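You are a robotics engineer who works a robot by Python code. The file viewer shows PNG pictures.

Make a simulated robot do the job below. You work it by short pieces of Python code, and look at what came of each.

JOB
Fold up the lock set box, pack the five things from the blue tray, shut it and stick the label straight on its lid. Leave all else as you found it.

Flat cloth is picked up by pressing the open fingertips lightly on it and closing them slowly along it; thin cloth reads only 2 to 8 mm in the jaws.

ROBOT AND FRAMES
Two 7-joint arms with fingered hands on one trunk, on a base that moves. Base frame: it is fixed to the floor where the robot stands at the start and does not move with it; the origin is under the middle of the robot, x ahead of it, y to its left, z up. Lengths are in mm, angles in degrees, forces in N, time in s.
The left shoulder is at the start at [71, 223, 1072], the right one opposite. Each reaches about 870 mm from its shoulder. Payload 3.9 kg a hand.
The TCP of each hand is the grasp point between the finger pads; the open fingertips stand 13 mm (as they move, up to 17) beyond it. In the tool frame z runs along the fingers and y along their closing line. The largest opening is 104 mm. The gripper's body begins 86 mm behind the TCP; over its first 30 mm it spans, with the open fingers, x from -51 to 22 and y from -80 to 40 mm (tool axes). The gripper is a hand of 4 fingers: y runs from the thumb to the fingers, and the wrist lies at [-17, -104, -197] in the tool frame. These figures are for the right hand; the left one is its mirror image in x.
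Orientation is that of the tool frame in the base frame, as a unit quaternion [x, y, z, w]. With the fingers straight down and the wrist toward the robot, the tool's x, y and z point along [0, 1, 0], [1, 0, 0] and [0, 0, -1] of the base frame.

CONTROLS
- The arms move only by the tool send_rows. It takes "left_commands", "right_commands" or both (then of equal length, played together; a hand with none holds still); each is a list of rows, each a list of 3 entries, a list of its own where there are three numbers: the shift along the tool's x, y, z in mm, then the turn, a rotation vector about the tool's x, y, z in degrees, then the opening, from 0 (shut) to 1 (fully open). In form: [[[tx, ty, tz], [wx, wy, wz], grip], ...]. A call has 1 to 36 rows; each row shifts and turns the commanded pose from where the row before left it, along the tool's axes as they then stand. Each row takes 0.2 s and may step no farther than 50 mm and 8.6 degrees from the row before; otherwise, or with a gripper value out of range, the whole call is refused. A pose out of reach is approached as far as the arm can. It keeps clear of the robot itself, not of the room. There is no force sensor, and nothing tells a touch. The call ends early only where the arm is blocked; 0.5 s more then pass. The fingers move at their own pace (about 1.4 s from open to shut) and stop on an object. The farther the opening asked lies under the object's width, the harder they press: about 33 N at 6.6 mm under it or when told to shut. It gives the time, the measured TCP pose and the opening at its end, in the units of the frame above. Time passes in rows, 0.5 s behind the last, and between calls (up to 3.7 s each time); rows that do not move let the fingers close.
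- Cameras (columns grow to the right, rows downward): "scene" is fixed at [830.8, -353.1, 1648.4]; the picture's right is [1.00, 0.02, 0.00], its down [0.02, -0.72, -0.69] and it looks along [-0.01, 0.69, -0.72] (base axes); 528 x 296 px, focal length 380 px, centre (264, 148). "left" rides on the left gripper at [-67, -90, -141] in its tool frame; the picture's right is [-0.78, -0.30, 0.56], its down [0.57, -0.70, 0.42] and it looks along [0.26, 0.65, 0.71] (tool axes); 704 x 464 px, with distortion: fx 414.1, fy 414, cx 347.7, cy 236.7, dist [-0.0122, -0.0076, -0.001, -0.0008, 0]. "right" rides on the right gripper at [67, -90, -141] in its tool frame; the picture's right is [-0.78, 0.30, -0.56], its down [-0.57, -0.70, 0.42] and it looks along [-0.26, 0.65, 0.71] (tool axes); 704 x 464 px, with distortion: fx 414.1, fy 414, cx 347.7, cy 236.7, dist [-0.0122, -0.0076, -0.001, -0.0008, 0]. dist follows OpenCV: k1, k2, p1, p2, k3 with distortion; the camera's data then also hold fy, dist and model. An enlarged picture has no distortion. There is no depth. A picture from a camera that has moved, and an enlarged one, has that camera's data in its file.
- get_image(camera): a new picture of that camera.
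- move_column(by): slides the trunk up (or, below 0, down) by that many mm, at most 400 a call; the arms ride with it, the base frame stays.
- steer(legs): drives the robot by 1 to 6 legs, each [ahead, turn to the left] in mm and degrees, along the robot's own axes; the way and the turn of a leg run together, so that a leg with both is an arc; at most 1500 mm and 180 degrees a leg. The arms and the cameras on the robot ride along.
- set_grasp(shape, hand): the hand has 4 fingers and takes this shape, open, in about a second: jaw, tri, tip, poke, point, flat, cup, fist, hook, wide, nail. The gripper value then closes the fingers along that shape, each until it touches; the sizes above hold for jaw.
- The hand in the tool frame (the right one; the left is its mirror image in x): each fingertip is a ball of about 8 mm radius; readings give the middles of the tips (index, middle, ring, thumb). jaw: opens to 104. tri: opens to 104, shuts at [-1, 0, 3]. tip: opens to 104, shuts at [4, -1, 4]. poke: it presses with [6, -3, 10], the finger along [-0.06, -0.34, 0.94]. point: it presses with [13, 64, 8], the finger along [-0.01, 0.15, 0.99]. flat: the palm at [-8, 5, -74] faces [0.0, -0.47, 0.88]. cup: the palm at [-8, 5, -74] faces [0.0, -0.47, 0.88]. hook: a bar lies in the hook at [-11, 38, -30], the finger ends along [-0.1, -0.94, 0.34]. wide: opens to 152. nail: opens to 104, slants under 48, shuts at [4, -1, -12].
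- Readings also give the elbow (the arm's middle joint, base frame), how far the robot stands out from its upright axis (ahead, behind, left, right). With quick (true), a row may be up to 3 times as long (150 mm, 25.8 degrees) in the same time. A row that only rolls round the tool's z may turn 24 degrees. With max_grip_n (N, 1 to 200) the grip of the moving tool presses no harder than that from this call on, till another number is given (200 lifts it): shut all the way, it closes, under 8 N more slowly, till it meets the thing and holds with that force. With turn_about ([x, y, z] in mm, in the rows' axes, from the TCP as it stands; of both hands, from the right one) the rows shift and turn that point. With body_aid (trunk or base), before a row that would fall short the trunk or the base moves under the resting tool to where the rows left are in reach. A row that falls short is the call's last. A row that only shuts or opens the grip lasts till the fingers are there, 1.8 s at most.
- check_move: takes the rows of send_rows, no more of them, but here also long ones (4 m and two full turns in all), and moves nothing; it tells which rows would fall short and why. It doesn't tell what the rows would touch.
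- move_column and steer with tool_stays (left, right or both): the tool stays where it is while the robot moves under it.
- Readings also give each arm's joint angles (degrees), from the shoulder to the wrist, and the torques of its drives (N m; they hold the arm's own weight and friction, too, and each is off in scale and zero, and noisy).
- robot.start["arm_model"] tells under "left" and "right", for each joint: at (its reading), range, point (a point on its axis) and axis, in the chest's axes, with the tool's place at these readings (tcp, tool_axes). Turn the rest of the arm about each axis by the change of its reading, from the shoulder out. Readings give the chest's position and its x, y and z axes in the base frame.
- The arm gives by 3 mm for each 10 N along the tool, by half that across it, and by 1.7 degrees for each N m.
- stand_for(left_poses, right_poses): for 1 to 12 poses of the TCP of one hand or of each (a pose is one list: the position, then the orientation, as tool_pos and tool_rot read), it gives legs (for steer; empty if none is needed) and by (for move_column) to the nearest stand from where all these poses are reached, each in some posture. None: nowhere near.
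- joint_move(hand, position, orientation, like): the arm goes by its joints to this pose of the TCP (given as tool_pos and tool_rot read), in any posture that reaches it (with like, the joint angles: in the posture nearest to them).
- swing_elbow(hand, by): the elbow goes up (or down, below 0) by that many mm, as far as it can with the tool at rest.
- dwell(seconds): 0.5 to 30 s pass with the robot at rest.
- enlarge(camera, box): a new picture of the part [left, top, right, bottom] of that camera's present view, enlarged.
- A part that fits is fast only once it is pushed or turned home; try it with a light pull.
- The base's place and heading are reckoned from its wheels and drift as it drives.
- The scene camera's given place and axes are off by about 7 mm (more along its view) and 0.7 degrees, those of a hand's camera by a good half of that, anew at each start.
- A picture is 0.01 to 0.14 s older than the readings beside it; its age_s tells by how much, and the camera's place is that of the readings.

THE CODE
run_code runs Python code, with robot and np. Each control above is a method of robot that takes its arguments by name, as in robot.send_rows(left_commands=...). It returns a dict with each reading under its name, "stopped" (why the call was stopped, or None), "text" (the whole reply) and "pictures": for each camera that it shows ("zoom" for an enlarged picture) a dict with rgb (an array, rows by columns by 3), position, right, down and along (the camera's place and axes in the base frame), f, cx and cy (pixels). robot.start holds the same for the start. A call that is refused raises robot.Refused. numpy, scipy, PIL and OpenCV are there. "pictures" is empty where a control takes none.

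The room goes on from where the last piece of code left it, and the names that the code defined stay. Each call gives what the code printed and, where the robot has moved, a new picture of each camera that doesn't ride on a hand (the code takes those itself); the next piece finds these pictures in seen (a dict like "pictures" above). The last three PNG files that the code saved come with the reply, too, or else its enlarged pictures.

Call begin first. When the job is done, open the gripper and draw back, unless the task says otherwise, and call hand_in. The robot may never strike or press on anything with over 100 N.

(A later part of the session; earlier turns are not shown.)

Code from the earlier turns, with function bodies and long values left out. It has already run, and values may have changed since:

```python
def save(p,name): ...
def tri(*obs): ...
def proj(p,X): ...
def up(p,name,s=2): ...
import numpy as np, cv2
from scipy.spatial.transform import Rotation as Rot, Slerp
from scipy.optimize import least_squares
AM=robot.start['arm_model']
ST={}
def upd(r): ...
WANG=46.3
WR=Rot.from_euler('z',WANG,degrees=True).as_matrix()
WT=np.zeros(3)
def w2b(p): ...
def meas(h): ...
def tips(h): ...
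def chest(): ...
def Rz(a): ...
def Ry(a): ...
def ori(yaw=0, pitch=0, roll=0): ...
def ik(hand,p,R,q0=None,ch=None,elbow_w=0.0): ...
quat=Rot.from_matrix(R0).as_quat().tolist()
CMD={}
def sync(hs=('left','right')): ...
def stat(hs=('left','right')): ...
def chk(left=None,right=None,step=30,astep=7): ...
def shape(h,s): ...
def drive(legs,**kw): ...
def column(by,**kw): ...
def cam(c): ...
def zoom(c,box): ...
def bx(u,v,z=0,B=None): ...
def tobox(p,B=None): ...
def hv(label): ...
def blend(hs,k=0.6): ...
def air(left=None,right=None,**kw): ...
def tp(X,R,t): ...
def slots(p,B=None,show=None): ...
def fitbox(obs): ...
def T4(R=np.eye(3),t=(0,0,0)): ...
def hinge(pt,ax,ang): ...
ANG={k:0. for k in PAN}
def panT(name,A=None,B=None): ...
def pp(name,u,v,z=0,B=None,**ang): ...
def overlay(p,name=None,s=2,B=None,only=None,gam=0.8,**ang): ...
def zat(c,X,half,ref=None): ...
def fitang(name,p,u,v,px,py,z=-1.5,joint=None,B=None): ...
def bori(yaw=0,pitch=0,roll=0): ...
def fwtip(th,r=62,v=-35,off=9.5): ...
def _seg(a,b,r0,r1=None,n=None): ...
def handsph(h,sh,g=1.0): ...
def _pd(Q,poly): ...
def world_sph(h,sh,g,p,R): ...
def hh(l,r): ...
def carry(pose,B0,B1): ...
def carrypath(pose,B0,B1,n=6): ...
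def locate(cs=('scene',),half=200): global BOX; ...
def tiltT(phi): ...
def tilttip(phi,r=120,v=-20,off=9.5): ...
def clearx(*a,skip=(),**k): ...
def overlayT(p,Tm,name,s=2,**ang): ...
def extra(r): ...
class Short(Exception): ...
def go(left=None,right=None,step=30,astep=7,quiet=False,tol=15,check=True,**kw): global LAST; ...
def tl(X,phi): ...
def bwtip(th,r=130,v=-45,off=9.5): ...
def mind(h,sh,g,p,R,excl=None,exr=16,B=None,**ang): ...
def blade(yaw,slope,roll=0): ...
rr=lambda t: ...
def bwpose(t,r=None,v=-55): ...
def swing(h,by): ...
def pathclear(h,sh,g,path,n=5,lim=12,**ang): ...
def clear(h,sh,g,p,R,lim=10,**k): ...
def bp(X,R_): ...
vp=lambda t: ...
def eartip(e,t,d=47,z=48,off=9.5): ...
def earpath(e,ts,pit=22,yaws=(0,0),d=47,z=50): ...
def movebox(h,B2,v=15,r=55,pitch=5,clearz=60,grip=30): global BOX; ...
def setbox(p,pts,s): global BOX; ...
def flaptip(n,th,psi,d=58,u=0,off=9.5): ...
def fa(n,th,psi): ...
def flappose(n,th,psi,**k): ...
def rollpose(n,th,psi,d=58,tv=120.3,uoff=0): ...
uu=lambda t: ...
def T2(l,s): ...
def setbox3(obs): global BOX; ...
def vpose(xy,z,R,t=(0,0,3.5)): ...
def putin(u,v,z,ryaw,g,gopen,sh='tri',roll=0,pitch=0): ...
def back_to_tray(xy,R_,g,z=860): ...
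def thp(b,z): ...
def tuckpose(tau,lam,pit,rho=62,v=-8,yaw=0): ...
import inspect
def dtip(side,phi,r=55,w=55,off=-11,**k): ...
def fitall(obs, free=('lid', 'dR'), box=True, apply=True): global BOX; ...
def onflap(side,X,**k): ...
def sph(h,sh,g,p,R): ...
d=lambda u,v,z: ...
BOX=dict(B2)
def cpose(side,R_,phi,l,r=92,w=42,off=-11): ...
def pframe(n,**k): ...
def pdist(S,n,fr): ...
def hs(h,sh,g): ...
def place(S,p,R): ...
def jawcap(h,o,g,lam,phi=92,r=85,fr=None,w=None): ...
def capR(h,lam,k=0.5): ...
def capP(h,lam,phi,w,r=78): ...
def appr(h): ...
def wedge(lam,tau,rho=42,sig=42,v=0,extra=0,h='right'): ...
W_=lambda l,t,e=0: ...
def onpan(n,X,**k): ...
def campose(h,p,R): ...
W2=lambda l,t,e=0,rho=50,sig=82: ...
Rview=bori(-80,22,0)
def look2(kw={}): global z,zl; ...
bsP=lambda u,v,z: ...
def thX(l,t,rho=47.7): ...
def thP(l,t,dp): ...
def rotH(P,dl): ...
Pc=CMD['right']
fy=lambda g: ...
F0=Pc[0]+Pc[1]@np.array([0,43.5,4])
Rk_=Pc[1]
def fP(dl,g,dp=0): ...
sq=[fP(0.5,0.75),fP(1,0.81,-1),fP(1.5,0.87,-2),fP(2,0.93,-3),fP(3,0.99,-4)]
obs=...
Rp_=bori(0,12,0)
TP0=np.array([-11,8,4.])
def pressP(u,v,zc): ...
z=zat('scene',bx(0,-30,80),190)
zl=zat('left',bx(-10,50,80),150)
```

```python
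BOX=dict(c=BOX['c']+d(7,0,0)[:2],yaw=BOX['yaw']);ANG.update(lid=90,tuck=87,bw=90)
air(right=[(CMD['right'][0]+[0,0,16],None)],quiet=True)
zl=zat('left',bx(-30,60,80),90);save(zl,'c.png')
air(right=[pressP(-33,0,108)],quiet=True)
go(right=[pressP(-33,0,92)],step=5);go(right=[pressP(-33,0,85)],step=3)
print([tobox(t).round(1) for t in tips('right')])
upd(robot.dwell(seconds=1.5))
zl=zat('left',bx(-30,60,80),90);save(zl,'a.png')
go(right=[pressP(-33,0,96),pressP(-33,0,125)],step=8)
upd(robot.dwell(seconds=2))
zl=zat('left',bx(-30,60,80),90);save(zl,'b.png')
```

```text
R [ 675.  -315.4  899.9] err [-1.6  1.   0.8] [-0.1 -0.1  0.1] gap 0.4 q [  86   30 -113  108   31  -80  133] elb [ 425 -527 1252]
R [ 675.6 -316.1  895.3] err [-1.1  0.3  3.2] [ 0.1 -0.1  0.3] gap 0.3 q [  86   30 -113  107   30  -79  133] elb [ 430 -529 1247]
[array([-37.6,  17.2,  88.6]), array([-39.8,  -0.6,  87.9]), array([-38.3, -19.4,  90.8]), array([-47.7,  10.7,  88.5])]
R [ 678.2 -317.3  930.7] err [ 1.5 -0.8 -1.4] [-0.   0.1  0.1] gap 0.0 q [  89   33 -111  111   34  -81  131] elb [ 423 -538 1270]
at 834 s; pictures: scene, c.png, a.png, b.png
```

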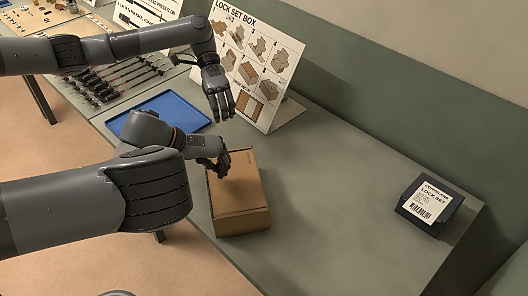

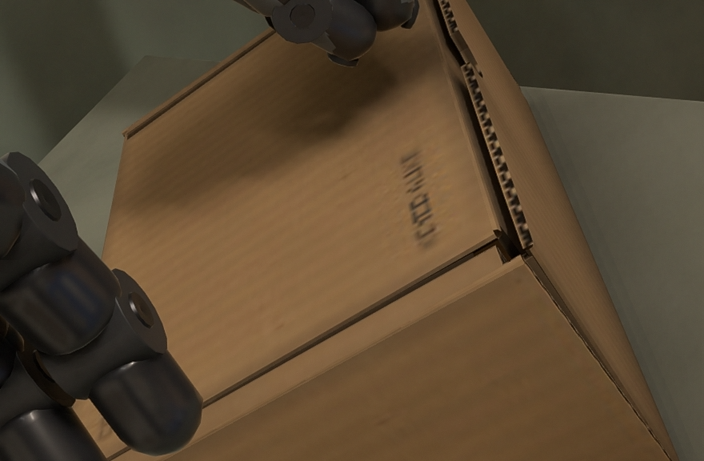

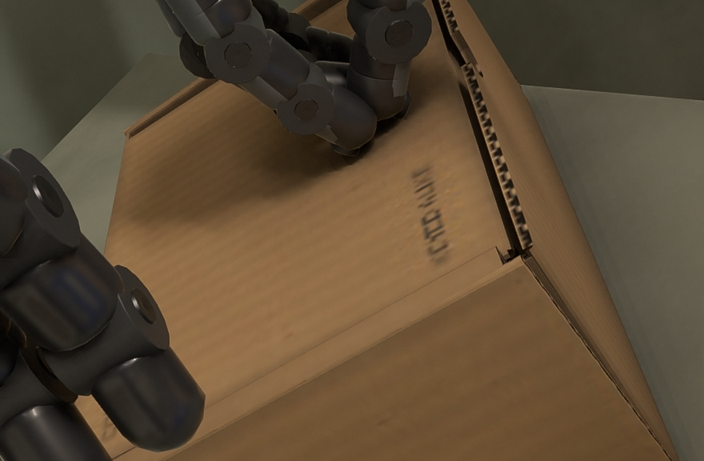

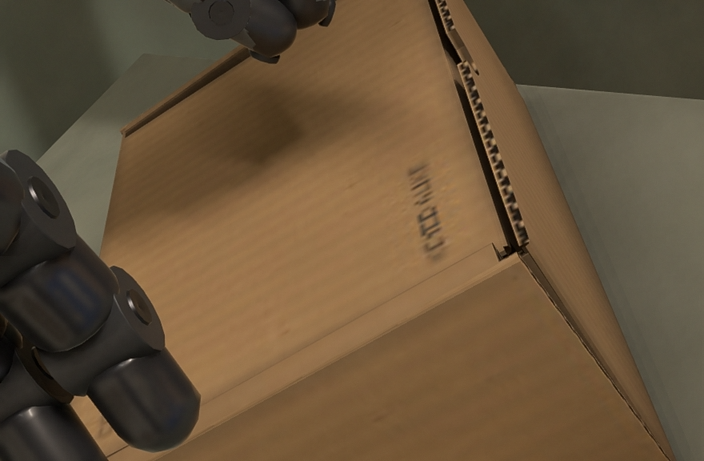

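```python
ANG.update(lid=91.5,tuck=85)
def lookR(h,campos,target,upx=None,roll=0,pixel=(200,110)):
    # tool pose so that the camera at campos sees target near the given pixel; least twist from yaw/pitch family
    o=np.array([-67 if h=='left' else 67,-90,-141.]);sx=1 if h=='left' else -1
    a=np.array([0.26*sx,0.65,0.71]);rt=np.array([-0.78,-0.30*sx,0.56*sx]);dn=np.array([0.57*sx,-0.70,0.42])
    v=a+rt*(pixel[0]-348)/414+dn*(pixel[1]-237)/414;v/=np.linalg.norm(v)
    t=np.array(target,float)-campos;t/=np.linalg.norm(t)
    r=least_squares(lambda x: ori(x[0],x[1],roll)@v-t,[-30,0]);R_=ori(r.x[0],r.x[1],roll)
    return np.array(campos,float)-R_@o,R_,r.x.round()
LAB=np.array([1020,-774,900.])
for cp in ((700,-560,1180),(680,-720,1150),(640,-760,1020)):
    p,R_,yp=lookR('right',cp,LAB,pixel=(330,110));k=ik('right',p,R_);S=sph('right','jaw',0,p,R_)
    print(p.round(),yp,k[0].round(),round(k[1],1),k[2].round(),(S[:,1]-S[:,3]).min().round(),(S[:,2]-S[:,3]).min().round())
save(zoom('scene',[385,160,475,245]),'a.png')
```

```text
[ 742. -662. 1038.] [-30.  -1.] [ 75.  67. -81.  90.  61. -56.  63.] 0.0 [ 298. -661. 1278.] -719.0 1026.0
[ 762. -795. 1008.] [-6. -1.] [ 72.  51. -66.  39.  95. -50. -14.] 0.0 [ 357. -621. 1239.] -854.0 996.0
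[ 770. -825.  913.] [ 1. 18.] [  68.   42. -147.   20.   64.   37.   81.] 11.1 [ 356. -605. 1174.] -896.0 902.0
at 834 s; pictures: a.png
```

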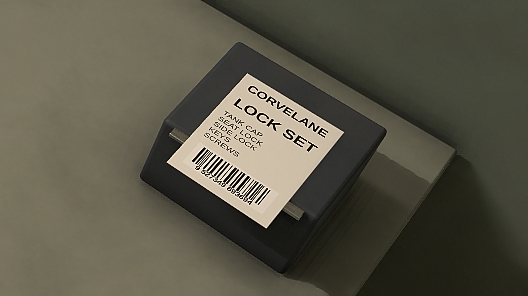

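```python
LP=[zoom('scene',[385,160,475,245])]
air(right=[(CMD['right'][0]+[0,0,80],None)],quiet=True)
for i,cp in enumerate(((700,-560,1180),(670,-730,1090))):
    p,R_,yp=lookR('right',cp,LAB,pixel=(330,110))
    air(right=[(p,R_)]);upd(robot.dwell(seconds=0.5))
    LP.append(zat('right',LAB,130));up(LP[-1],'ab'[i]+'.png',2)
up(LP[0],'c.png',2)
```

```text
R [ 743.3 -661.9 1035.4] err [ 0.9  0.5 -2.6] [0.5 0.3 0.1] gap 0.0 q [  93   67 -107   89   70  -45   68] elb [ 311 -646 1335]
R [ 771.9 -800.8  963.9] err [0.2 3.4 2.8] [ 0.  -0.1 -0.3] gap 0.0 q [ 71  48 -76  33 114 -37 -27] elb [ 363 -609 1230]
at 841 s; pictures: scene, a.png, b.png, c.png
```

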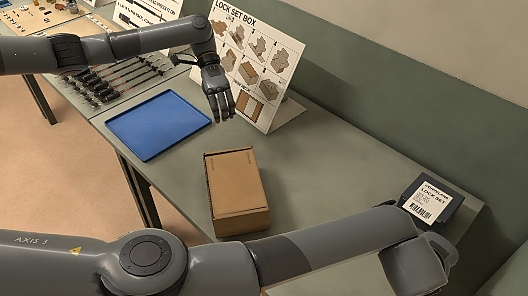

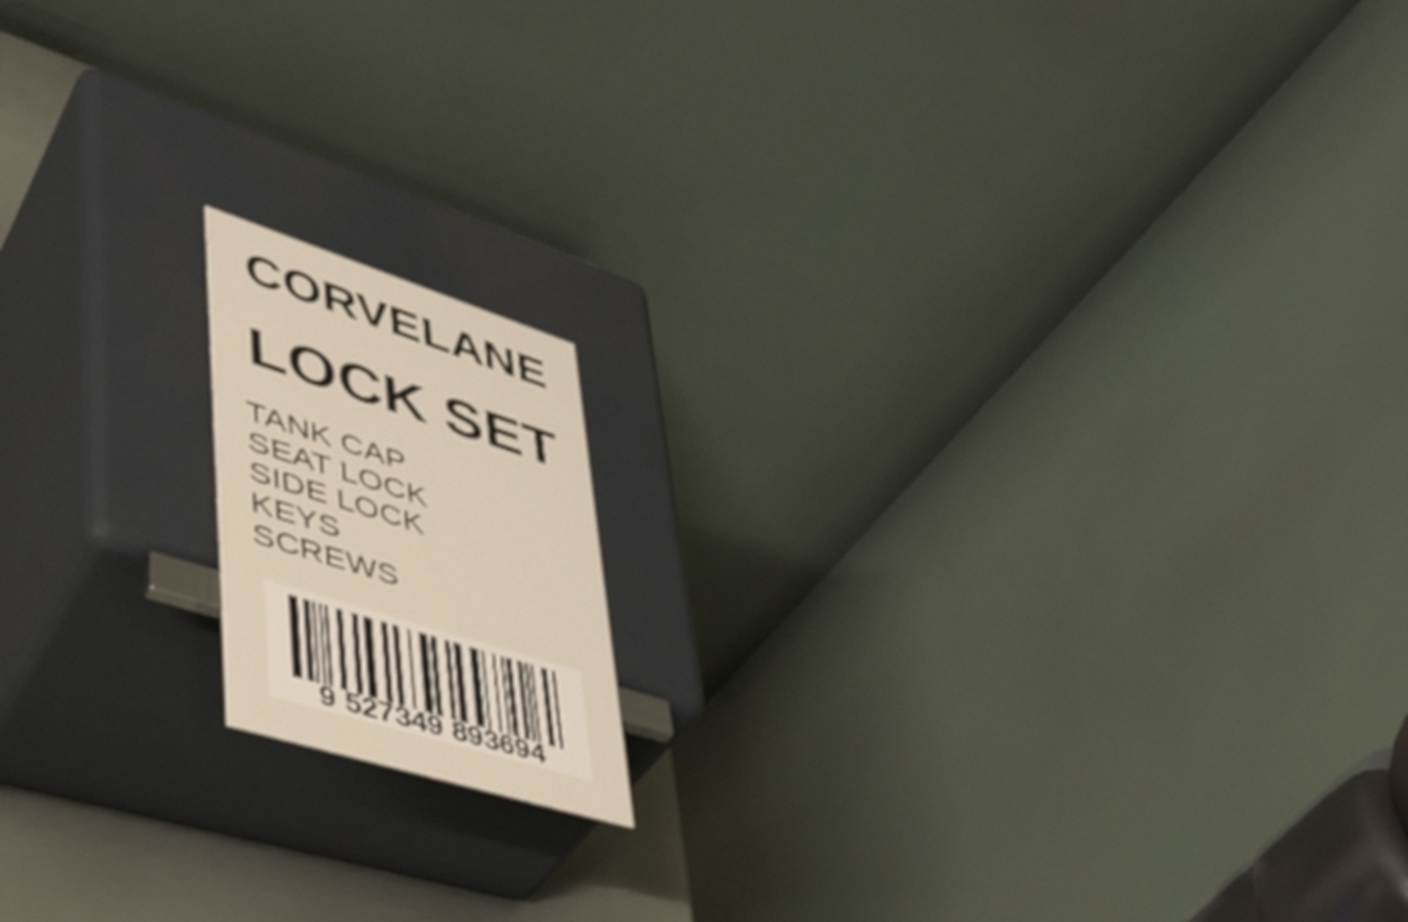

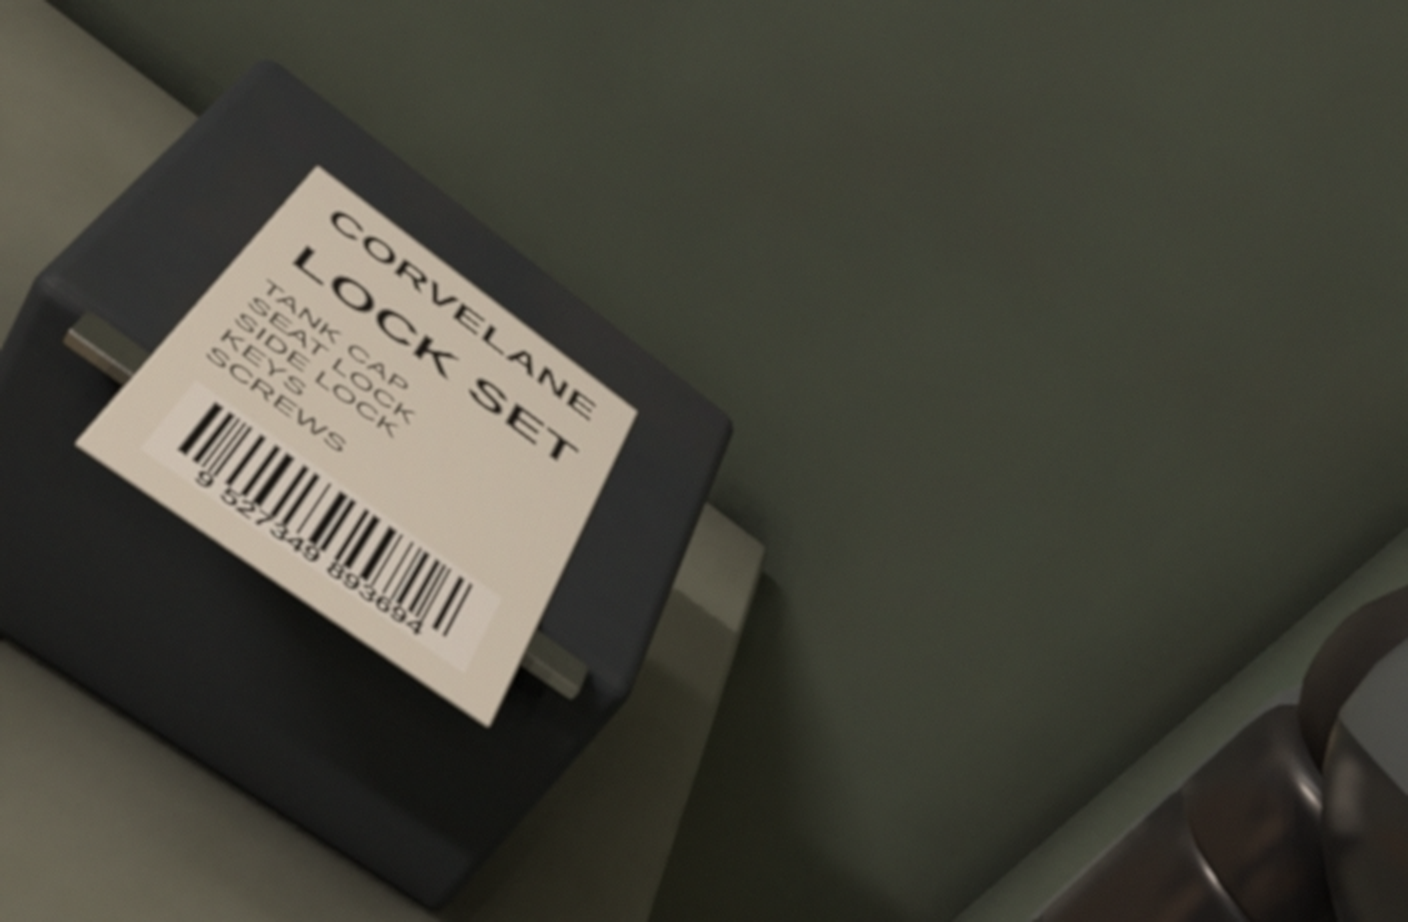

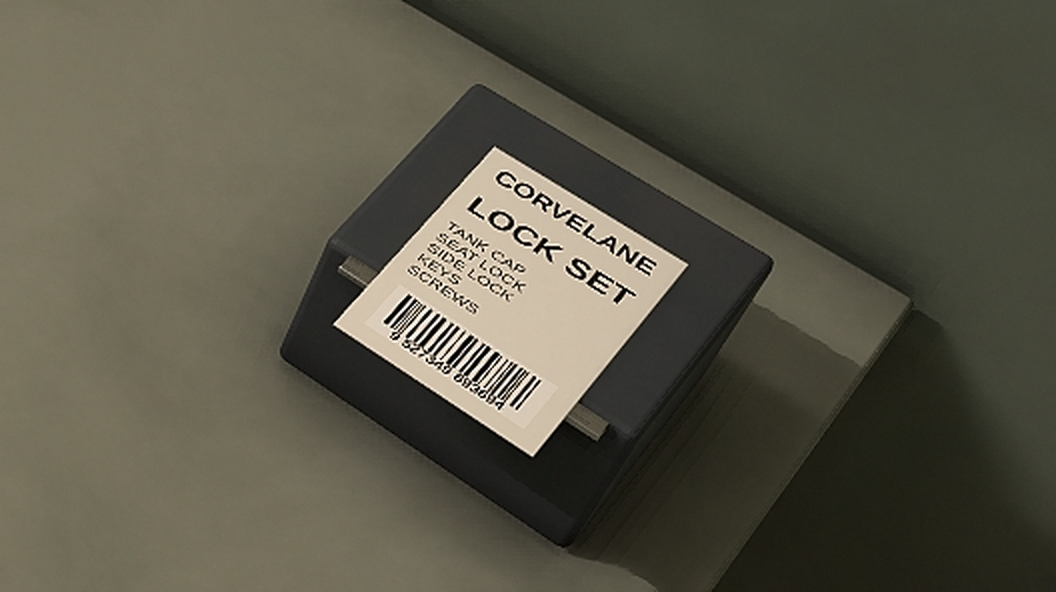

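```python
def px(p,x,y,s=2): return (p,(x+.5)/s-.5,(y+.5)/s-.5)
pts={'TL':[(495,146),(205,206),(318,166)],'TR':[(689,265),(575,344),(638,411)],'BR':[(534,456),(634,828),(489,727)],'BL':[(334,323),(226,725),(75,442)],
'barL':[(338,269),(147,590),(65,337)],'barR':[(600,437),(673,733),(576,690)],'dFL':[(331,243),(97,530),(45,282)],'dBR':[(772,258),(643,288),(733,424)],'dBL':[(481,85),(90,70),(268,60)],'dFRb':[(568,547),(523,897),(438,908)]}
L3={}
for k,v in pts.items():
    a=tri(*[px(p,*xy) for p,xy in zip(LP,v)]);b=tri(*[px(p,*xy) for p,xy in zip(LP[1:],v[1:])]);print(k,a,b)
    L3[k]=a[0] if isinstance(a,tuple) else a
print([np.linalg.norm(L3[a]-L3[b]).round(1) for a,b in (('TL','TR'),('BL','BR'),('TL','BL'),('TR','BR'))])
```

```text
TL (array([1062.6, -686.1,  876.8]), [0.5, 1.2, 0.8]) (array([1064.1, -686.4,  876. ]), [1.0, 1.0])
TR (array([1062.7, -762.4,  877.3]), [0.9, 1.6, 0.8]) (array([1065.5, -763.3,  875.9]), [1.0, 1.0])
BR (array([ 948.6, -763.8,  877. ]), [0.7, 1.3, 1.1]) (array([ 950.5, -764.9,  875.2]), [1.0, 1.0])
BL (array([ 948.1, -687.4,  876.7]), [0.4, 1.1, 1.0]) (array([ 948.7, -687.7,  876.1]), [1.0, 1.0])
barL (array([ 972.6, -675.2,  874.2]), [0.6, 1.6, 1.1]) (array([ 973.7, -675.5,  873.4]), [1.3, 1.3])
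barR (array([ 973.2, -775.3,  875.8]), [0.7, 1.8, 1.1]) (array([ 975.2, -776.2,  874.4]), [1.3, 1.3])
dFL (array([ 981.9, -667.1,  873.9]), [1.0, 1.8, 0.9]) (array([ 983.6, -667.3,  872.9]), [1.3, 1.3])
dBR (array([1089.1, -782.2,  875. ]), [0.9, 1.7, 1.3]) (array([1093.4, -783.9,  872.5]), [1.2, 1.2])
dBL (array([1089.2, -666. ,  873.9]), [0.7, 1.3, 1.0]) (array([1089.7, -665.8,  873.9]), [1.1, 1.1])
dFRb (array([ 984.3, -784. ,  802. ]), [0.3, 1.0, 0.9]) (array([ 985.5, -784.6,  800.8]), [0.9, 0.9])
[np.float64(76.3), np.float64(76.4), np.float64(114.6), np.float64(114.2)]
at 841 s; pictures: none, as the robot has not moved
```

```python
z=zat('scene',bx(0,0,60),200);zl=zat('left',bx(0,30,80),170)
overlay(z,'a.png',2,only=['lid','fw','sL','sR','tL','tR']);overlay(zl,'b.png',2,only=['lid','fw','sL','sR','tL','tR'])
ch0=chest()
def chs(fwd=0,dz=0,side=0,turn=0):
    c,A=ch0;A=np.array(A);hd=Rz(-17.7)
    return (c+hd@[fwd,side,0]+[0,0,dz],Rz(turn)@A if abs((A[:,0]@hd[:,0])-1)<0.01 else A@Rz(turn).T)
qR=np.array([20,40,-50,90,-60,-40,90.])
Xp=np.array([962,-725.5,877])
for fwd in (120,160,200):
  for dz in (-100,-200,-280):
    R_=ori(0,60,0);k=ik('right',tp(Xp,R_,[-1,0,3]),R_,qR,chs(fwd,dz));print(fwd,dz,k[0].round(),round(k[1],1),k[2].round())
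for fwd,dz in ((0,0),(0,-100),(60,0),(160,0)):
  for pit in (55,70,80):
    R_=bori(0,pit,0);k=ik('right',tp(bx(-40,-32,110),R_,[-1,0,3]),R_,qR,chs(fwd,dz));print('place',fwd,dz,pit,k[0].round(),round(k[1],1),k[2].round())
print([ (j['range']) for j in AM['right']['joints']] if isinstance(AM['right'],dict) and 'joints' in AM['right'] else AM['right'])
```

```text
120 -100 [ 38.  24. -18.  39.  -3.  28.  36.] 0.0 [ 439. -582.  966.]
120 -200 [ 36.  30. -13.  55. -24.  17.  60.] 0.0 [ 420. -606.  870.]
120 -280 [ 40.  40. -21.  62. -25.  10.  74.] 0.0 [ 412. -643.  824.]
160 -100 [ 27.  24. -10.  54. -16.  24.  44.] 0.0 [ 429. -590.  931.]
160 -200 [ 27.  32. -12.  68. -29.  14.  65.] 0.0 [ 414. -625.  849.]
160 -280 [ 31.  45. -20.  75. -25.   6.  76.] 0.0 [ 407. -670.  813.]
200 -100 [ 18.  23.  -7.  66. -24.  21.  49.] 0.0 [ 425. -596.  909.]
200 -200 [ 19.  34. -10.  79. -31.  11.  69.] 0.0 [ 411. -641.  836.]
200 -280 [ 24.  48. -17.  86. -25.   2.  78.] 0.0 [ 405. -691.  806.]
place 0 0 55 [ 10.  16. -59.  88. -79. -73. 102.] 0.0 [ 196. -468.  974.]
place 0 0 70 [ 11.  14. -58.  76. -96. -77. 116.] 0.0 [ 203. -461.  973.]
place 0 0 80 [  14.   12.  -59.   66. -104.  -84.  124.] 0.0 [ 222. -457.  977.]
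place 0 -100 55 [ 13.  17. -57. 103. -71. -76.  85.] 0.0 [ 209. -476.  879.]
place 0 -100 70 [  9.  16. -54.  94. -92. -72.  99.] 0.0 [ 196. -469.  874.]
place 0 -100 80 [  12.   17.  -56.   87. -101.  -77.  108.] 0.0 [ 209. -479.  879.]
place 60 0 55 [ -2.  15. -58.  95. -88. -72. 100.] 0.0 [ 195. -468.  966.]
place 60 0 70 [   2.   16.  -60.   84. -102.  -79.  114.] 0.0 [ 214. -476.  968.]
place 60 0 80 [   6.   15.  -60.   75. -109.  -86.  121.] 0.0 [ 233. -475.  969.]
place 160 0 55 [-14.  19. -64. 103. -98. -77. 102.] 0.0 [ 219. -492.  976.]
place 160 0 70 [ -10.   19.  -64.   92. -111.  -84.  112.] 0.0 [ 241. -499.  972.]
place 160 0 80 [  -7.   18.  -64.   84. -118.  -90.  118.] 0.0 [ 259. -499.  969.]
{'at': [64.93, 60.79, -43.32, 119.09, -120.67, 92.42, -116.05], 'range': [[-66.0, 170.0], [-23.0, 147.0], [-147.0, 147.0], [2.0, 144.0], [-164.0, 164.0], [-115.0, 115.0], [-172.0, 172.0]], 'point': [[69.8, -153.6, 0.1], [88.4, -219.6, 11.4], [145.4, -284.7, 3.6], [300.1, -418.2, -5.8], [363.3, -331.0, 28.6], [394.4, -95.9, 64.4], [427.5, -95.9, 20.5]], 'axis': [[0.0, -0.9554, 0.2954], [-0.4235, -0.2676, -0.8654], [0.656, -0.7495, -0.0893], [-0.1639, -0.257, 0.9524], [0.3248, 0.8976, 0.2981], [-0.7175, 0.4392, -0.5406], [0.6019, 0.0003, -0.7986]], 'slides': [False, False, False, False, False, False, False], 'tcp': [498.8, -79.0, -132.1], 'tool_axes': [[-0.0001, 1.0, 0.0003], [1.0, 0.0001, 0.0001], [0.0001, 0.0003, -1.0]]}
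at 841 s; pictures: a.png, b.png
```

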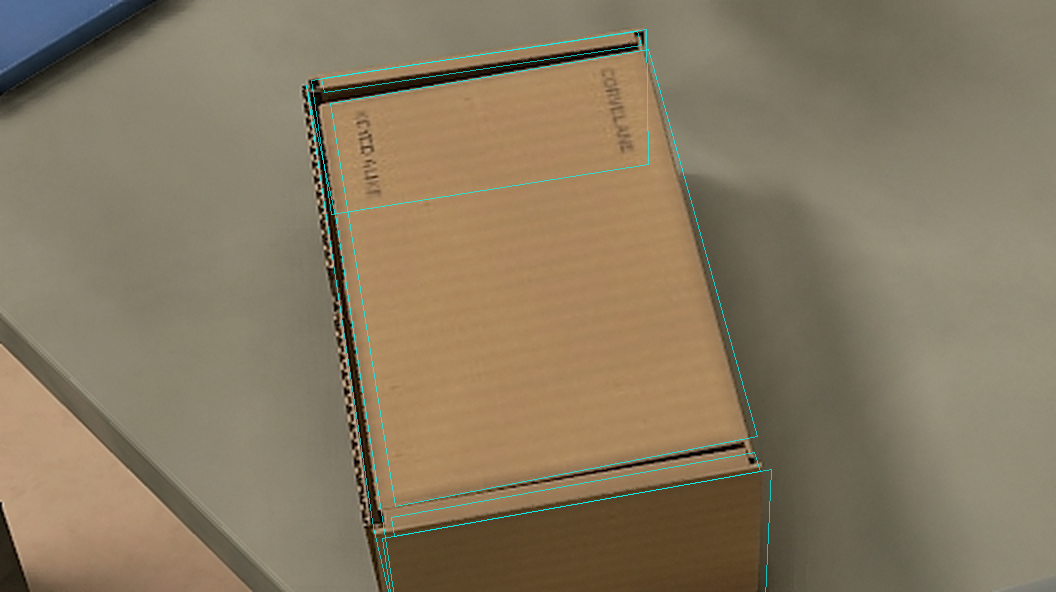

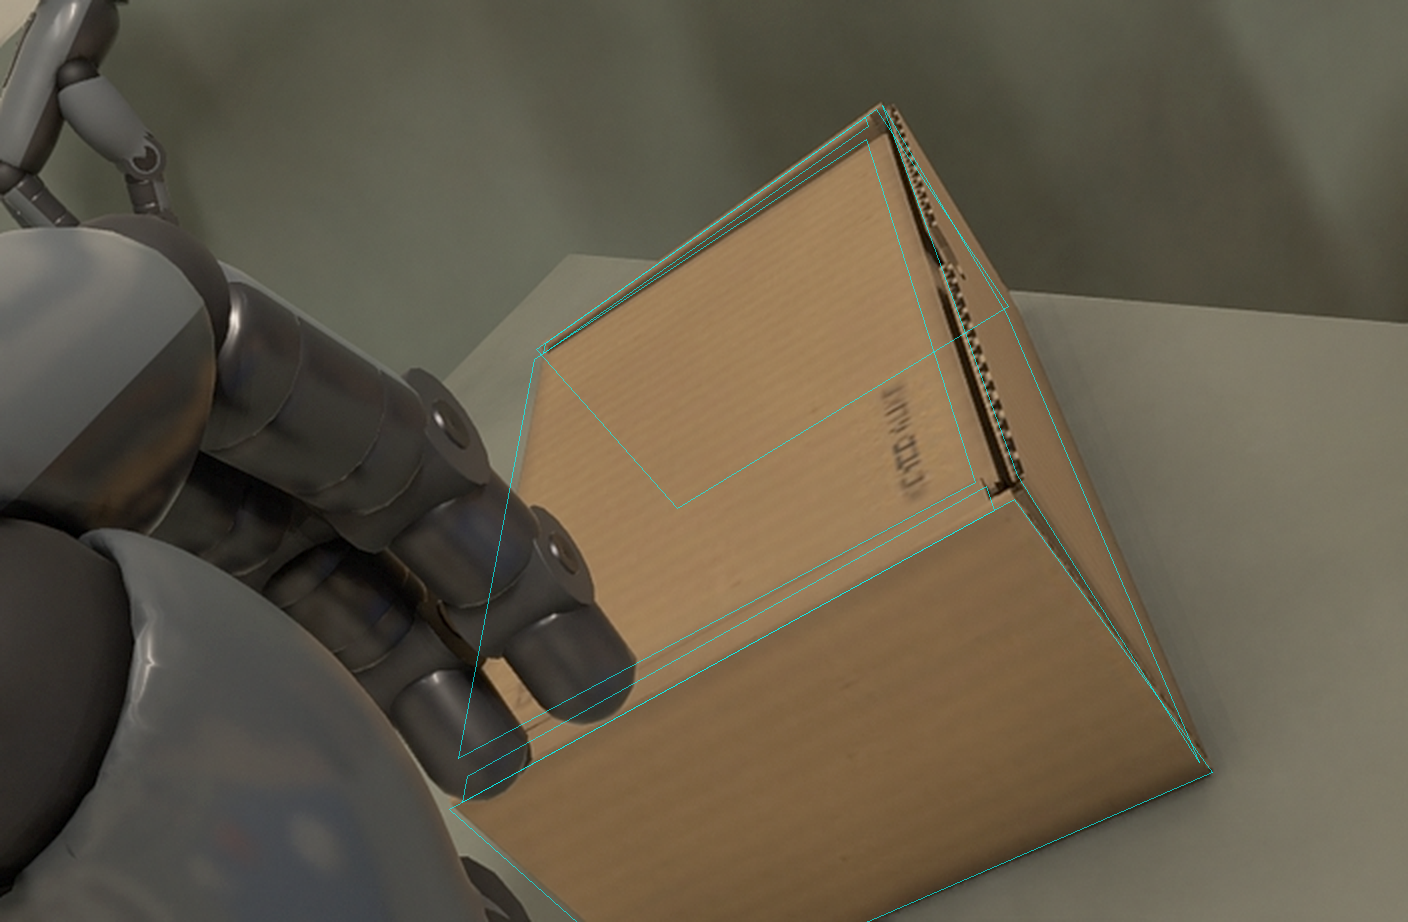

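```python
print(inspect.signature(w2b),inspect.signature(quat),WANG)
air(left=[(CMD['left'][0]+[-30,20,90],None),(np.array([620,-40,1120.]),ori(-60,25,0))],right=[(CMD['right'][0]+[-30,60,70],None),(np.array([680,-640,1120.]),ori(0,20,0))])
Rl_=ori(0,60,0);pt=np.array([720,-650,1100.])
print(ik('right',pt,Rl_,qR))
print(chk(right=[(pt,Rl_)]))
```

```text
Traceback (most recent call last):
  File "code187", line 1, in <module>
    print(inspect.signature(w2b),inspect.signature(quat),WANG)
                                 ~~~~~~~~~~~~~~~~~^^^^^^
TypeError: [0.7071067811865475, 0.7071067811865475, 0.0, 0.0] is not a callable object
at 841 s; pictures: none, as the robot has not moved
```

```python
print(WANG,WR.round(3),WT,w2b(meas('right')[0]),ST['right_tool_pos'],ST['right_tool_rot'],Rot.from_matrix(WR@meas('right')[1]).as_quat(),Rot.from_matrix(WR.T@meas('right')[1]).as_quat())
air(left=[(CMD['left'][0]+[-30,20,90],None),(np.array([620,-40,1120.]),ori(-60,25,0))],right=[(CMD['right'][0]+[-30,60,70],None),(np.array([680,-640,1120.]),ori(0,20,0))])
Rl_=ori(0,60,0);pt=np.array([720,-650,1100.])
print(ik('right',pt,Rl_,qR))
print(chk(right=[(pt,Rl_)]))
```

```text
46.3 [[ 0.7 -0.7  0. ]
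 [ 0.7  0.7  0. ]
 [ 0.   0.   1. ]] [0. 0. 0.] [1112.4    4.8  963.8] [1112.4, 4.8, 963.8] [0.406, 0.912, 0.057, 0.026] [0.4 0.9 0.1 0. ] [0.9 0.3 0.  0.1]
Traceback (most recent call last):
  File "code188", line 2, in <module>
    air(left=[(CMD['left'][0]+[-30,20,90],None),(np.array([620,-40,1120.]),ori(-60,25,0))],right=[(CMD['right'][0]+[-30,60,70],None),(np.array([680,-640,1120.]),ori(0,20,0))])
    ~~~^^^^^^^^^^^^^^^^^^^^^^^^^^^^^^^^^^^^^^^^^^^^^^^^^^^^^^^^^^^^^^^^^^^^^^^^^^^^^^^^^^^^^^^^^^^^^^^^^^^^^^^^^^^^^^^^^^^^^^^^^^^^^^^^^^^^^^^^^^^^^^^^^^^^^^^^^^^^^^^^^^^^^^^^
  File "code22", line 6, in air
    ok=go(left=left,right=right,**kw);blend([h for h,v in(('left',left),('right',right)) if v]);return ok
  File "code44", line 14, in go
    if 'every row is in reach' not in t: raise Short('not sent: '+t[:600])
                                         ^^^^^^^^^^^^^^^^^^^^^^^^^^^^^^^^^
Short: not sent: left hand would fall short: row 12 (row 12: joint 1, 4 at its end (1 is at the shoulder); short by 8.0 mm and 2.0 degrees; another posture of the arm reaches the last pose; with body_aid the robot looks for a place from which the rows are in reach)
left fingertips at the last pose, as now bent (base frame): [[478.0, 405.0, 1126.0], [483.0, 425.0, 1126.0], [488.0, 445.0, 1129.0], [438.0, 424.0, 1107.0]]
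right fingertips at the last pose, as now bent (base frame): [[932.0, 57.0, 1117.0], [943.0, 43.0, 1116.0], [958.0, 31.0, 1120.0], [930.0, 45.0, 1115.0]]
at 841 s; pictures: scene
```

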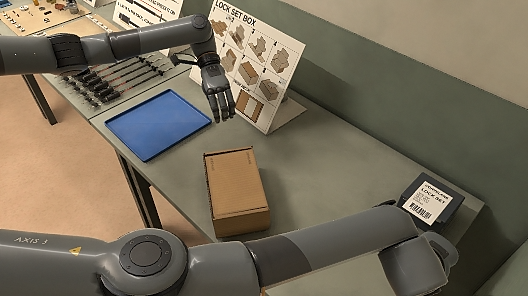

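```python
air(left=[(CMD['left'][0]+[-30,20,90],None),(np.array([660,-60,1100.]),ori(-95,30,0))],right=[(CMD['right'][0]+[-30,60,70],None),(np.array([680,-640,1120.]),ori(0,20,0))])
Rl_=ori(0,60,0);pt=np.array([720,-650,1100.])
print(ik('right',pt,Rl_,qR))
print(chk(right=[(pt,Rl_)]))
```

```text
L [ 661.   -59.7 1103.1] err [1.  0.3 3.1] [ 0.2  0.1 -0.2] gap 31.1 q [ -2  65  17 117 128 -74 -54] elb [ 387  273 1134]
R [ 679.3 -640.  1118. ] err [-0.7 -0.  -2. ] [ 0.  -0.1  0.3] gap 0.0 q [ 83  96 -94 116  55 -20  50] elb [ 171 -681 1338]
(array([ 10.1,  41. ,  -9.5,  92.8, -31.6,   6. ,  74.5]), 0.00020163760200671863, array([ 167.2, -596. , 1039.1]))
every row is in reach
right fingertips at the last pose, as now bent (base frame): [[967.0, 79.0, 1101.0], [979.0, 66.0, 1100.0], [992.0, 51.0, 1103.0], [967.0, 69.0, 1094.0]]
at 845 s; pictures: scene
```

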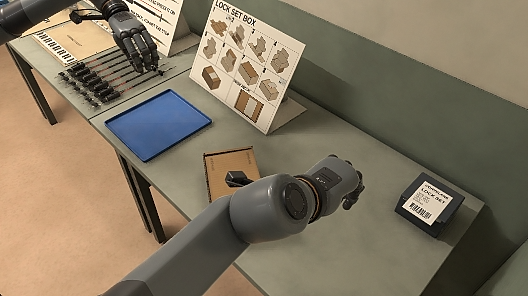

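```python
def jmove(h,p,R_,like):
    r=upd(robot.joint_move(hand=h,position=[float(x) for x in w2b(np.array(p,float))],orientation=[float(x) for x in Rot.from_matrix(WR@R_).as_quat()],like=[float(x) for x in like]))
    sync([h]);stat([h]);print(r['stopped'])
jmove('right',[740,-660,1080],Rl_,[25,50,-30,90,-20,5,60])
shape('right','tri')
air(right=[(None,None,0.25)]);upd(robot.dwell(seconds=1))
p_,R_=meas('right')[:2];print([(R_.T@(t-p_)).round(1) for t in tips('right')])
zs=zoom('scene',[222,80,272,126]);up(zs,'a.png',3)
```

```text
R [ 739.9 -659.4 1080.2] err [0. 0. 0.] [0. 0. 0.] gap 0.0 q [ 22  67 -27 102 122  12 -53] elb [ 170 -672 1149]
None
R [ 739.9 -659.4 1080.2] err [0.1 0.1 0. ] [0. 0. 0.] gap 26.3 q [ 22  67 -27 102 122  12 -53] elb [ 170 -672 1149]
[array([ 8.6, 20.7,  4.6]), array([-11.6,  20.6,   3.9]), array([-29.8,  -6.8, -54.9]), array([  0.1, -22.2,   3.4])]
at 852 s; pictures: scene, a.png
```

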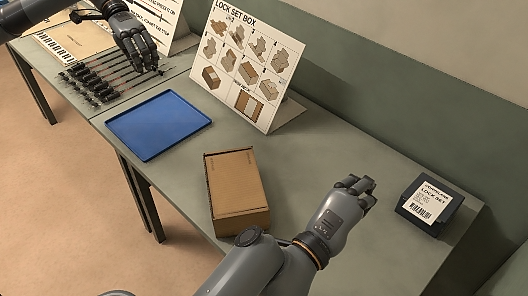

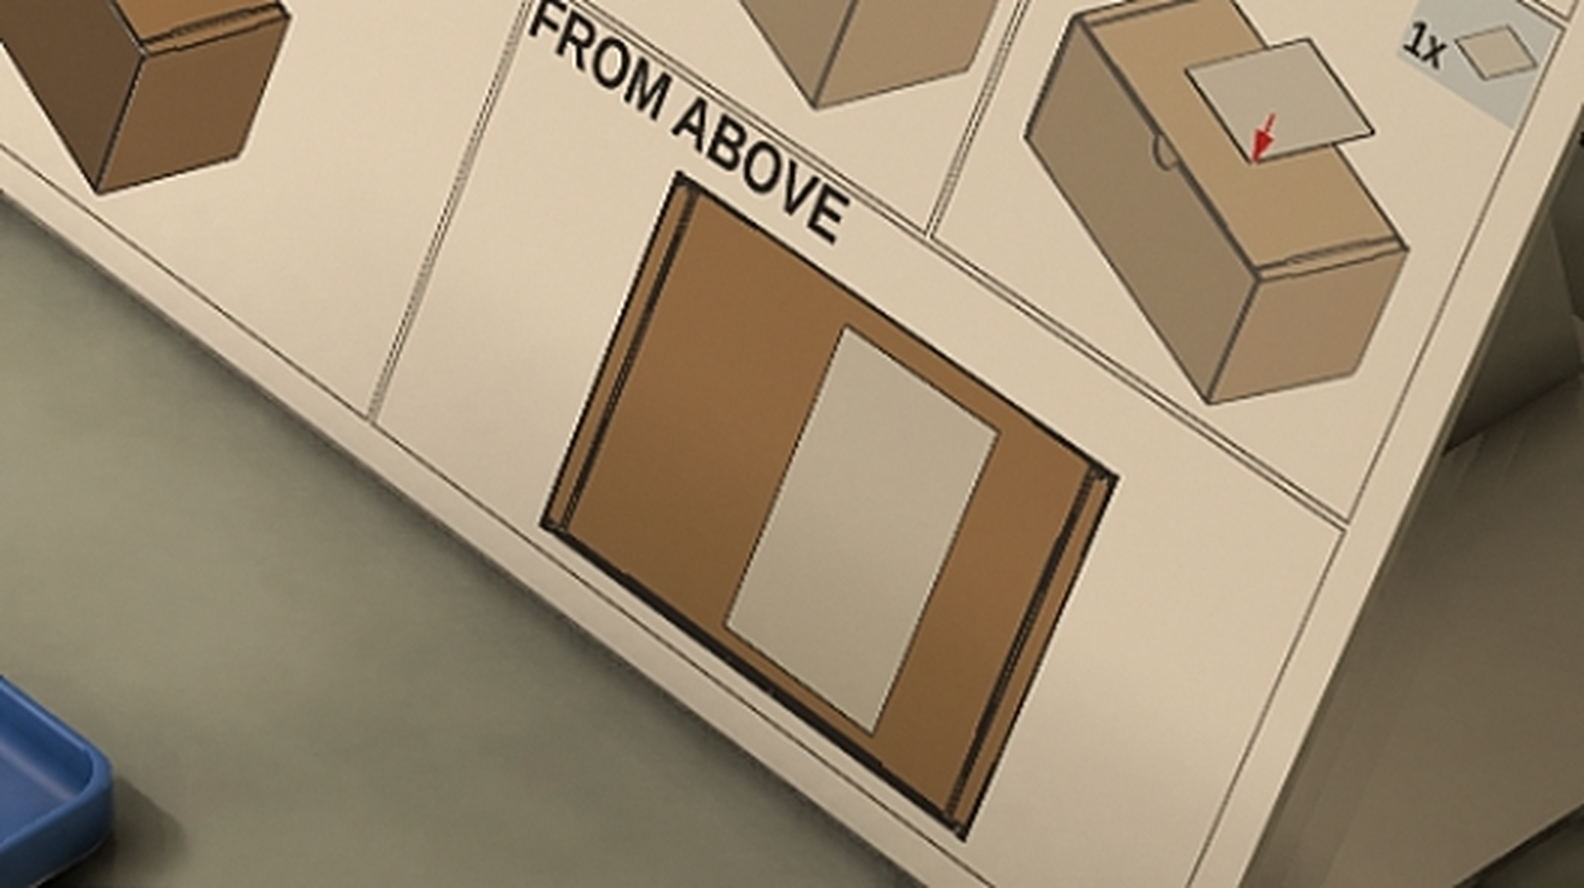

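```python
Hm=cv2.getPerspectiveTransform(np.float32([[679,173],[1118,478],[964,838],[542,523]]),np.float32([[68.5,111.5],[68.5,-111.5],[-68.5,-111.5],[-68.5,111.5]]))
Lq=cv2.perspectiveTransform(np.float32([[[846,325],[999,432],[873,735],[725,623]]]),Hm)[0];print(Lq.round(1),Lq.mean(0))
r=drive([[150,0]])
r=column(-100)
stat();print(chest())
pr=cam('right');save(pr,'a.png')
```

```text
[[ 57.9  18.2]
 [ 57.8 -59.1]
 [-58.  -59.4]
 [-57.4  18.2]] [  0.1 -20.5]
robot at [ 293.5 -209.6] heading -17.9 None
chest [ 294.2 -210.6 1151.5] None
L [ 803.8 -109.3 1003.3] err [0. 0. 0.] [0. 0. 0.] gap 31.1 q [ -2  65  17 117 128 -74 -54] elb [ 530  227 1034]
R [ 883.  -707.6  981.1] err [0. 0. 0.] [0. 0. 0.] gap 26.3 q [ 22  67 -27 102 122  12 -54] elb [ 315 -717 1047]
(array([ 294.2, -210.6, 1151.5]), array([[ 1. ,  0.3, -0. ],
       [-0.3,  1. ,  0. ],
       [ 0. ,  0. ,  1. ]]))
at 856 s; pictures: scene, a.png
```

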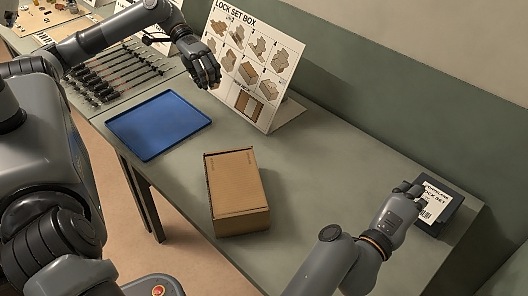

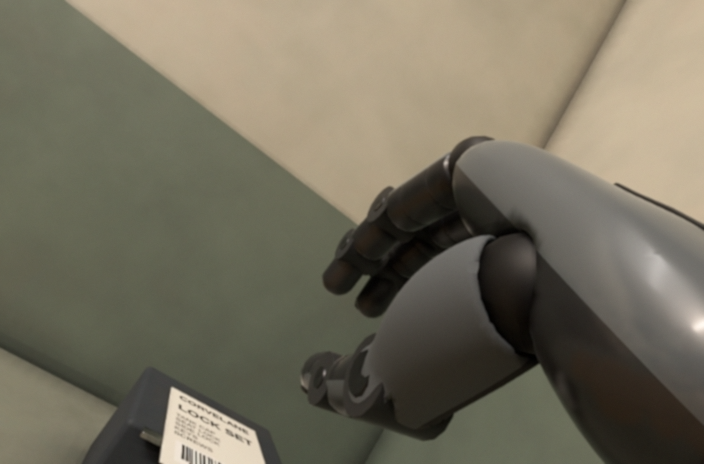

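```python
Rl_=ori(0.6,60,0);TC=np.array([-1,0,3.5])
lp=lambda a,b,z,R_=None:(tp([a,b,z],Rl_ if R_ is None else R_,TC),Rl_ if R_ is None else R_)
pth=[lp(890,-722,920),lp(895,-725.5,885)]
print(chk(right=pth+[lp(962,-725.5,877),lp(900,-725.5,900)]))
S=sph('right','jaw',0.25,*lp(962,-725.5,877));print((S[:,2]-S[:,3]).min())
air(right=pth)
upd(robot.dwell(seconds=0.5))
a=zat('right',np.array([1000,-725,877.]),90);up(a,'a.png',2);LP.append(a)
b=zat('scene',np.array([980,-725,877.]),130);up(b,'b.png',2)
for k in ('TL','TR','BR','BL'): print(k,(proj(a,L3[k])[0]*2+.5).round())
```

```text
every row is in reach
right fingertips at the last pose, as now bent (base frame): [[1147.0, 165.0, 917.0], [1162.0, 151.0, 917.0], [1132.0, 91.0, 921.0], [1138.0, 142.0, 880.0]]
835.1833580064184
R [ 893.7 -722.6  885.3] err [ 1.8  1.9 -1.5] [-0.1 -0.1 -0.2] gap 26.3 q [ 14  27   5  86 105 -21 -76] elb [ 351 -597  911]
TL [419. 267.]
TR [819. 526.]
BR [1079.  709.]
BL [503. 336.]
at 858 s; pictures: scene, a.png, b.png
```

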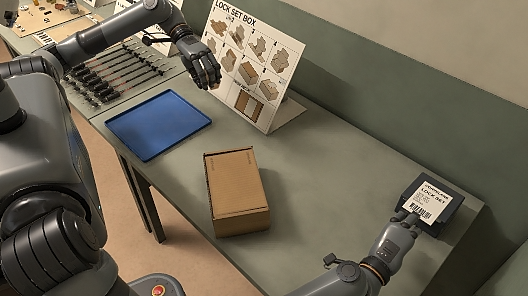

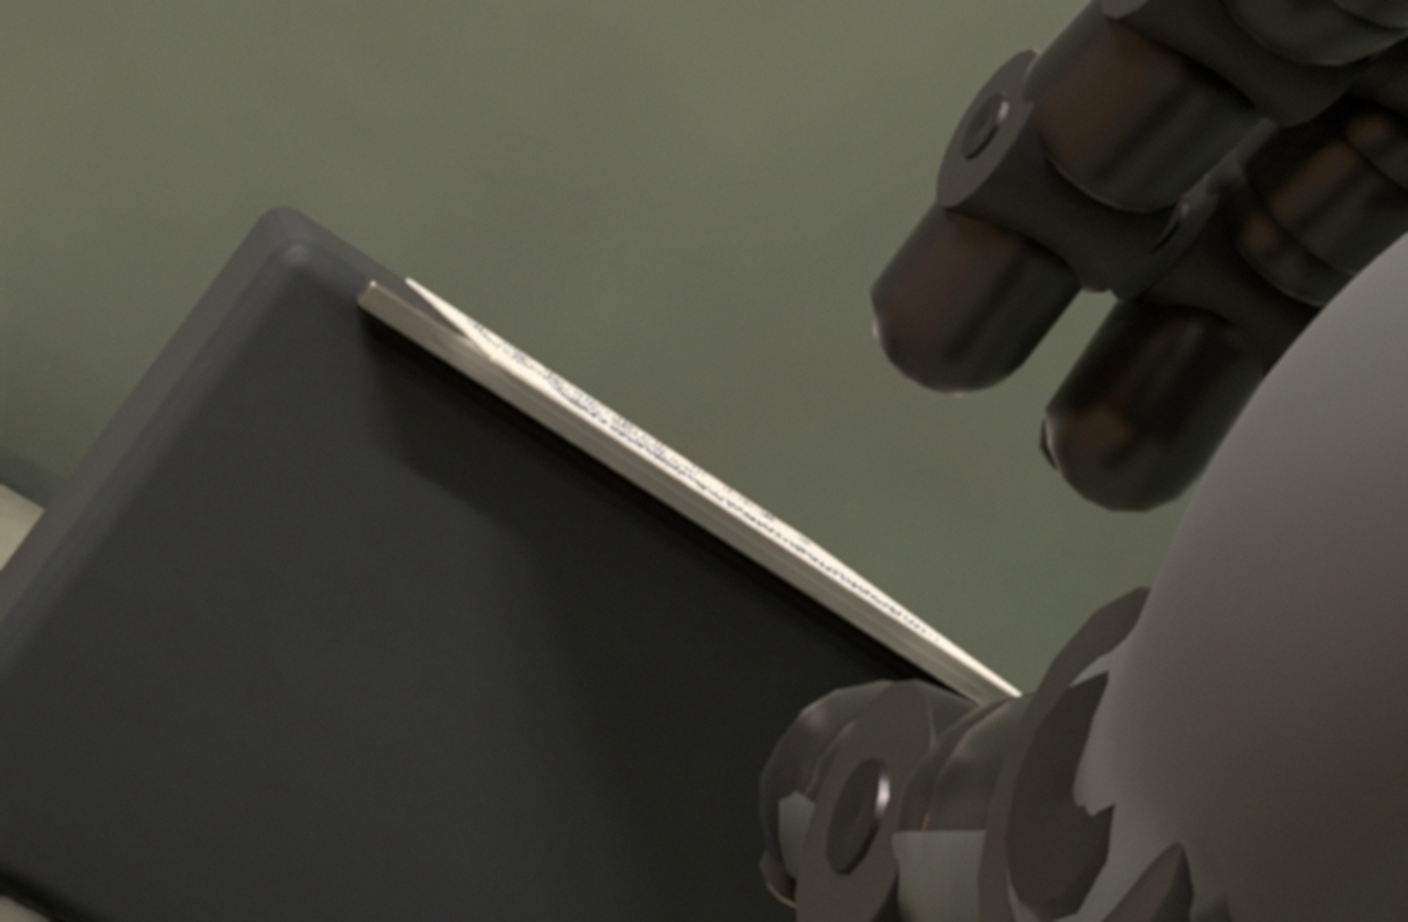

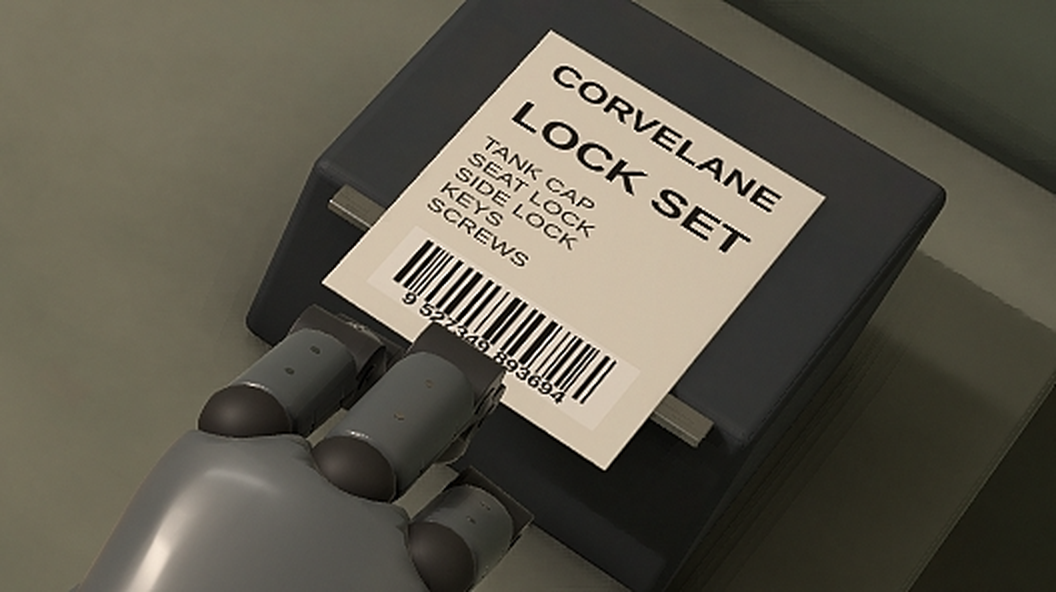

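```python
air(right=[lp(915,-725.5,876),lp(935,-725.5,875.5)],step=15)
go(right=[lp(962,-725.5,875.5)],step=8);upd(robot.dwell(seconds=0.5))
print([t.round(1) for t in tips('right')])
a=zat('right',np.array([975,-725,877.]),130);up(a,'a.png',2)
b=zat('scene',np.array([980,-725,877.]),130);up(b,'b.png',2)
for k in ('TL','TR','BR','BL','barL'): print(k,(proj(a,L3[k])[0]*2+.5).round())
```

```text
R [ 931.8 -726.   877.7] err [-0.2 -1.4  0.4] [-0. -0. -0.] gap 26.3 q [ 22  23   7  75 106 -24 -83] elb [ 394 -592  917]
R [ 958.7 -725.   875.1] err [-0.3 -0.5 -2.2] [ 0.  -0.  -0.1] gap 26.3 q [ 28  21   9  67 107 -26 -88] elb [ 425 -586  928]
[array([ 972.8, -716.4,  891.2]), array([ 972.3, -736.6,  891.4]), array([ 907.9, -755.5,  896.9]), array([ 950.4, -725.1,  854.6])]
TL [488. 427.]
TR [717. 577.]
BR [925. 703.]
BL [563. 463.]
barL [474. 426.]
at 861 s; pictures: scene, a.png, b.png
```

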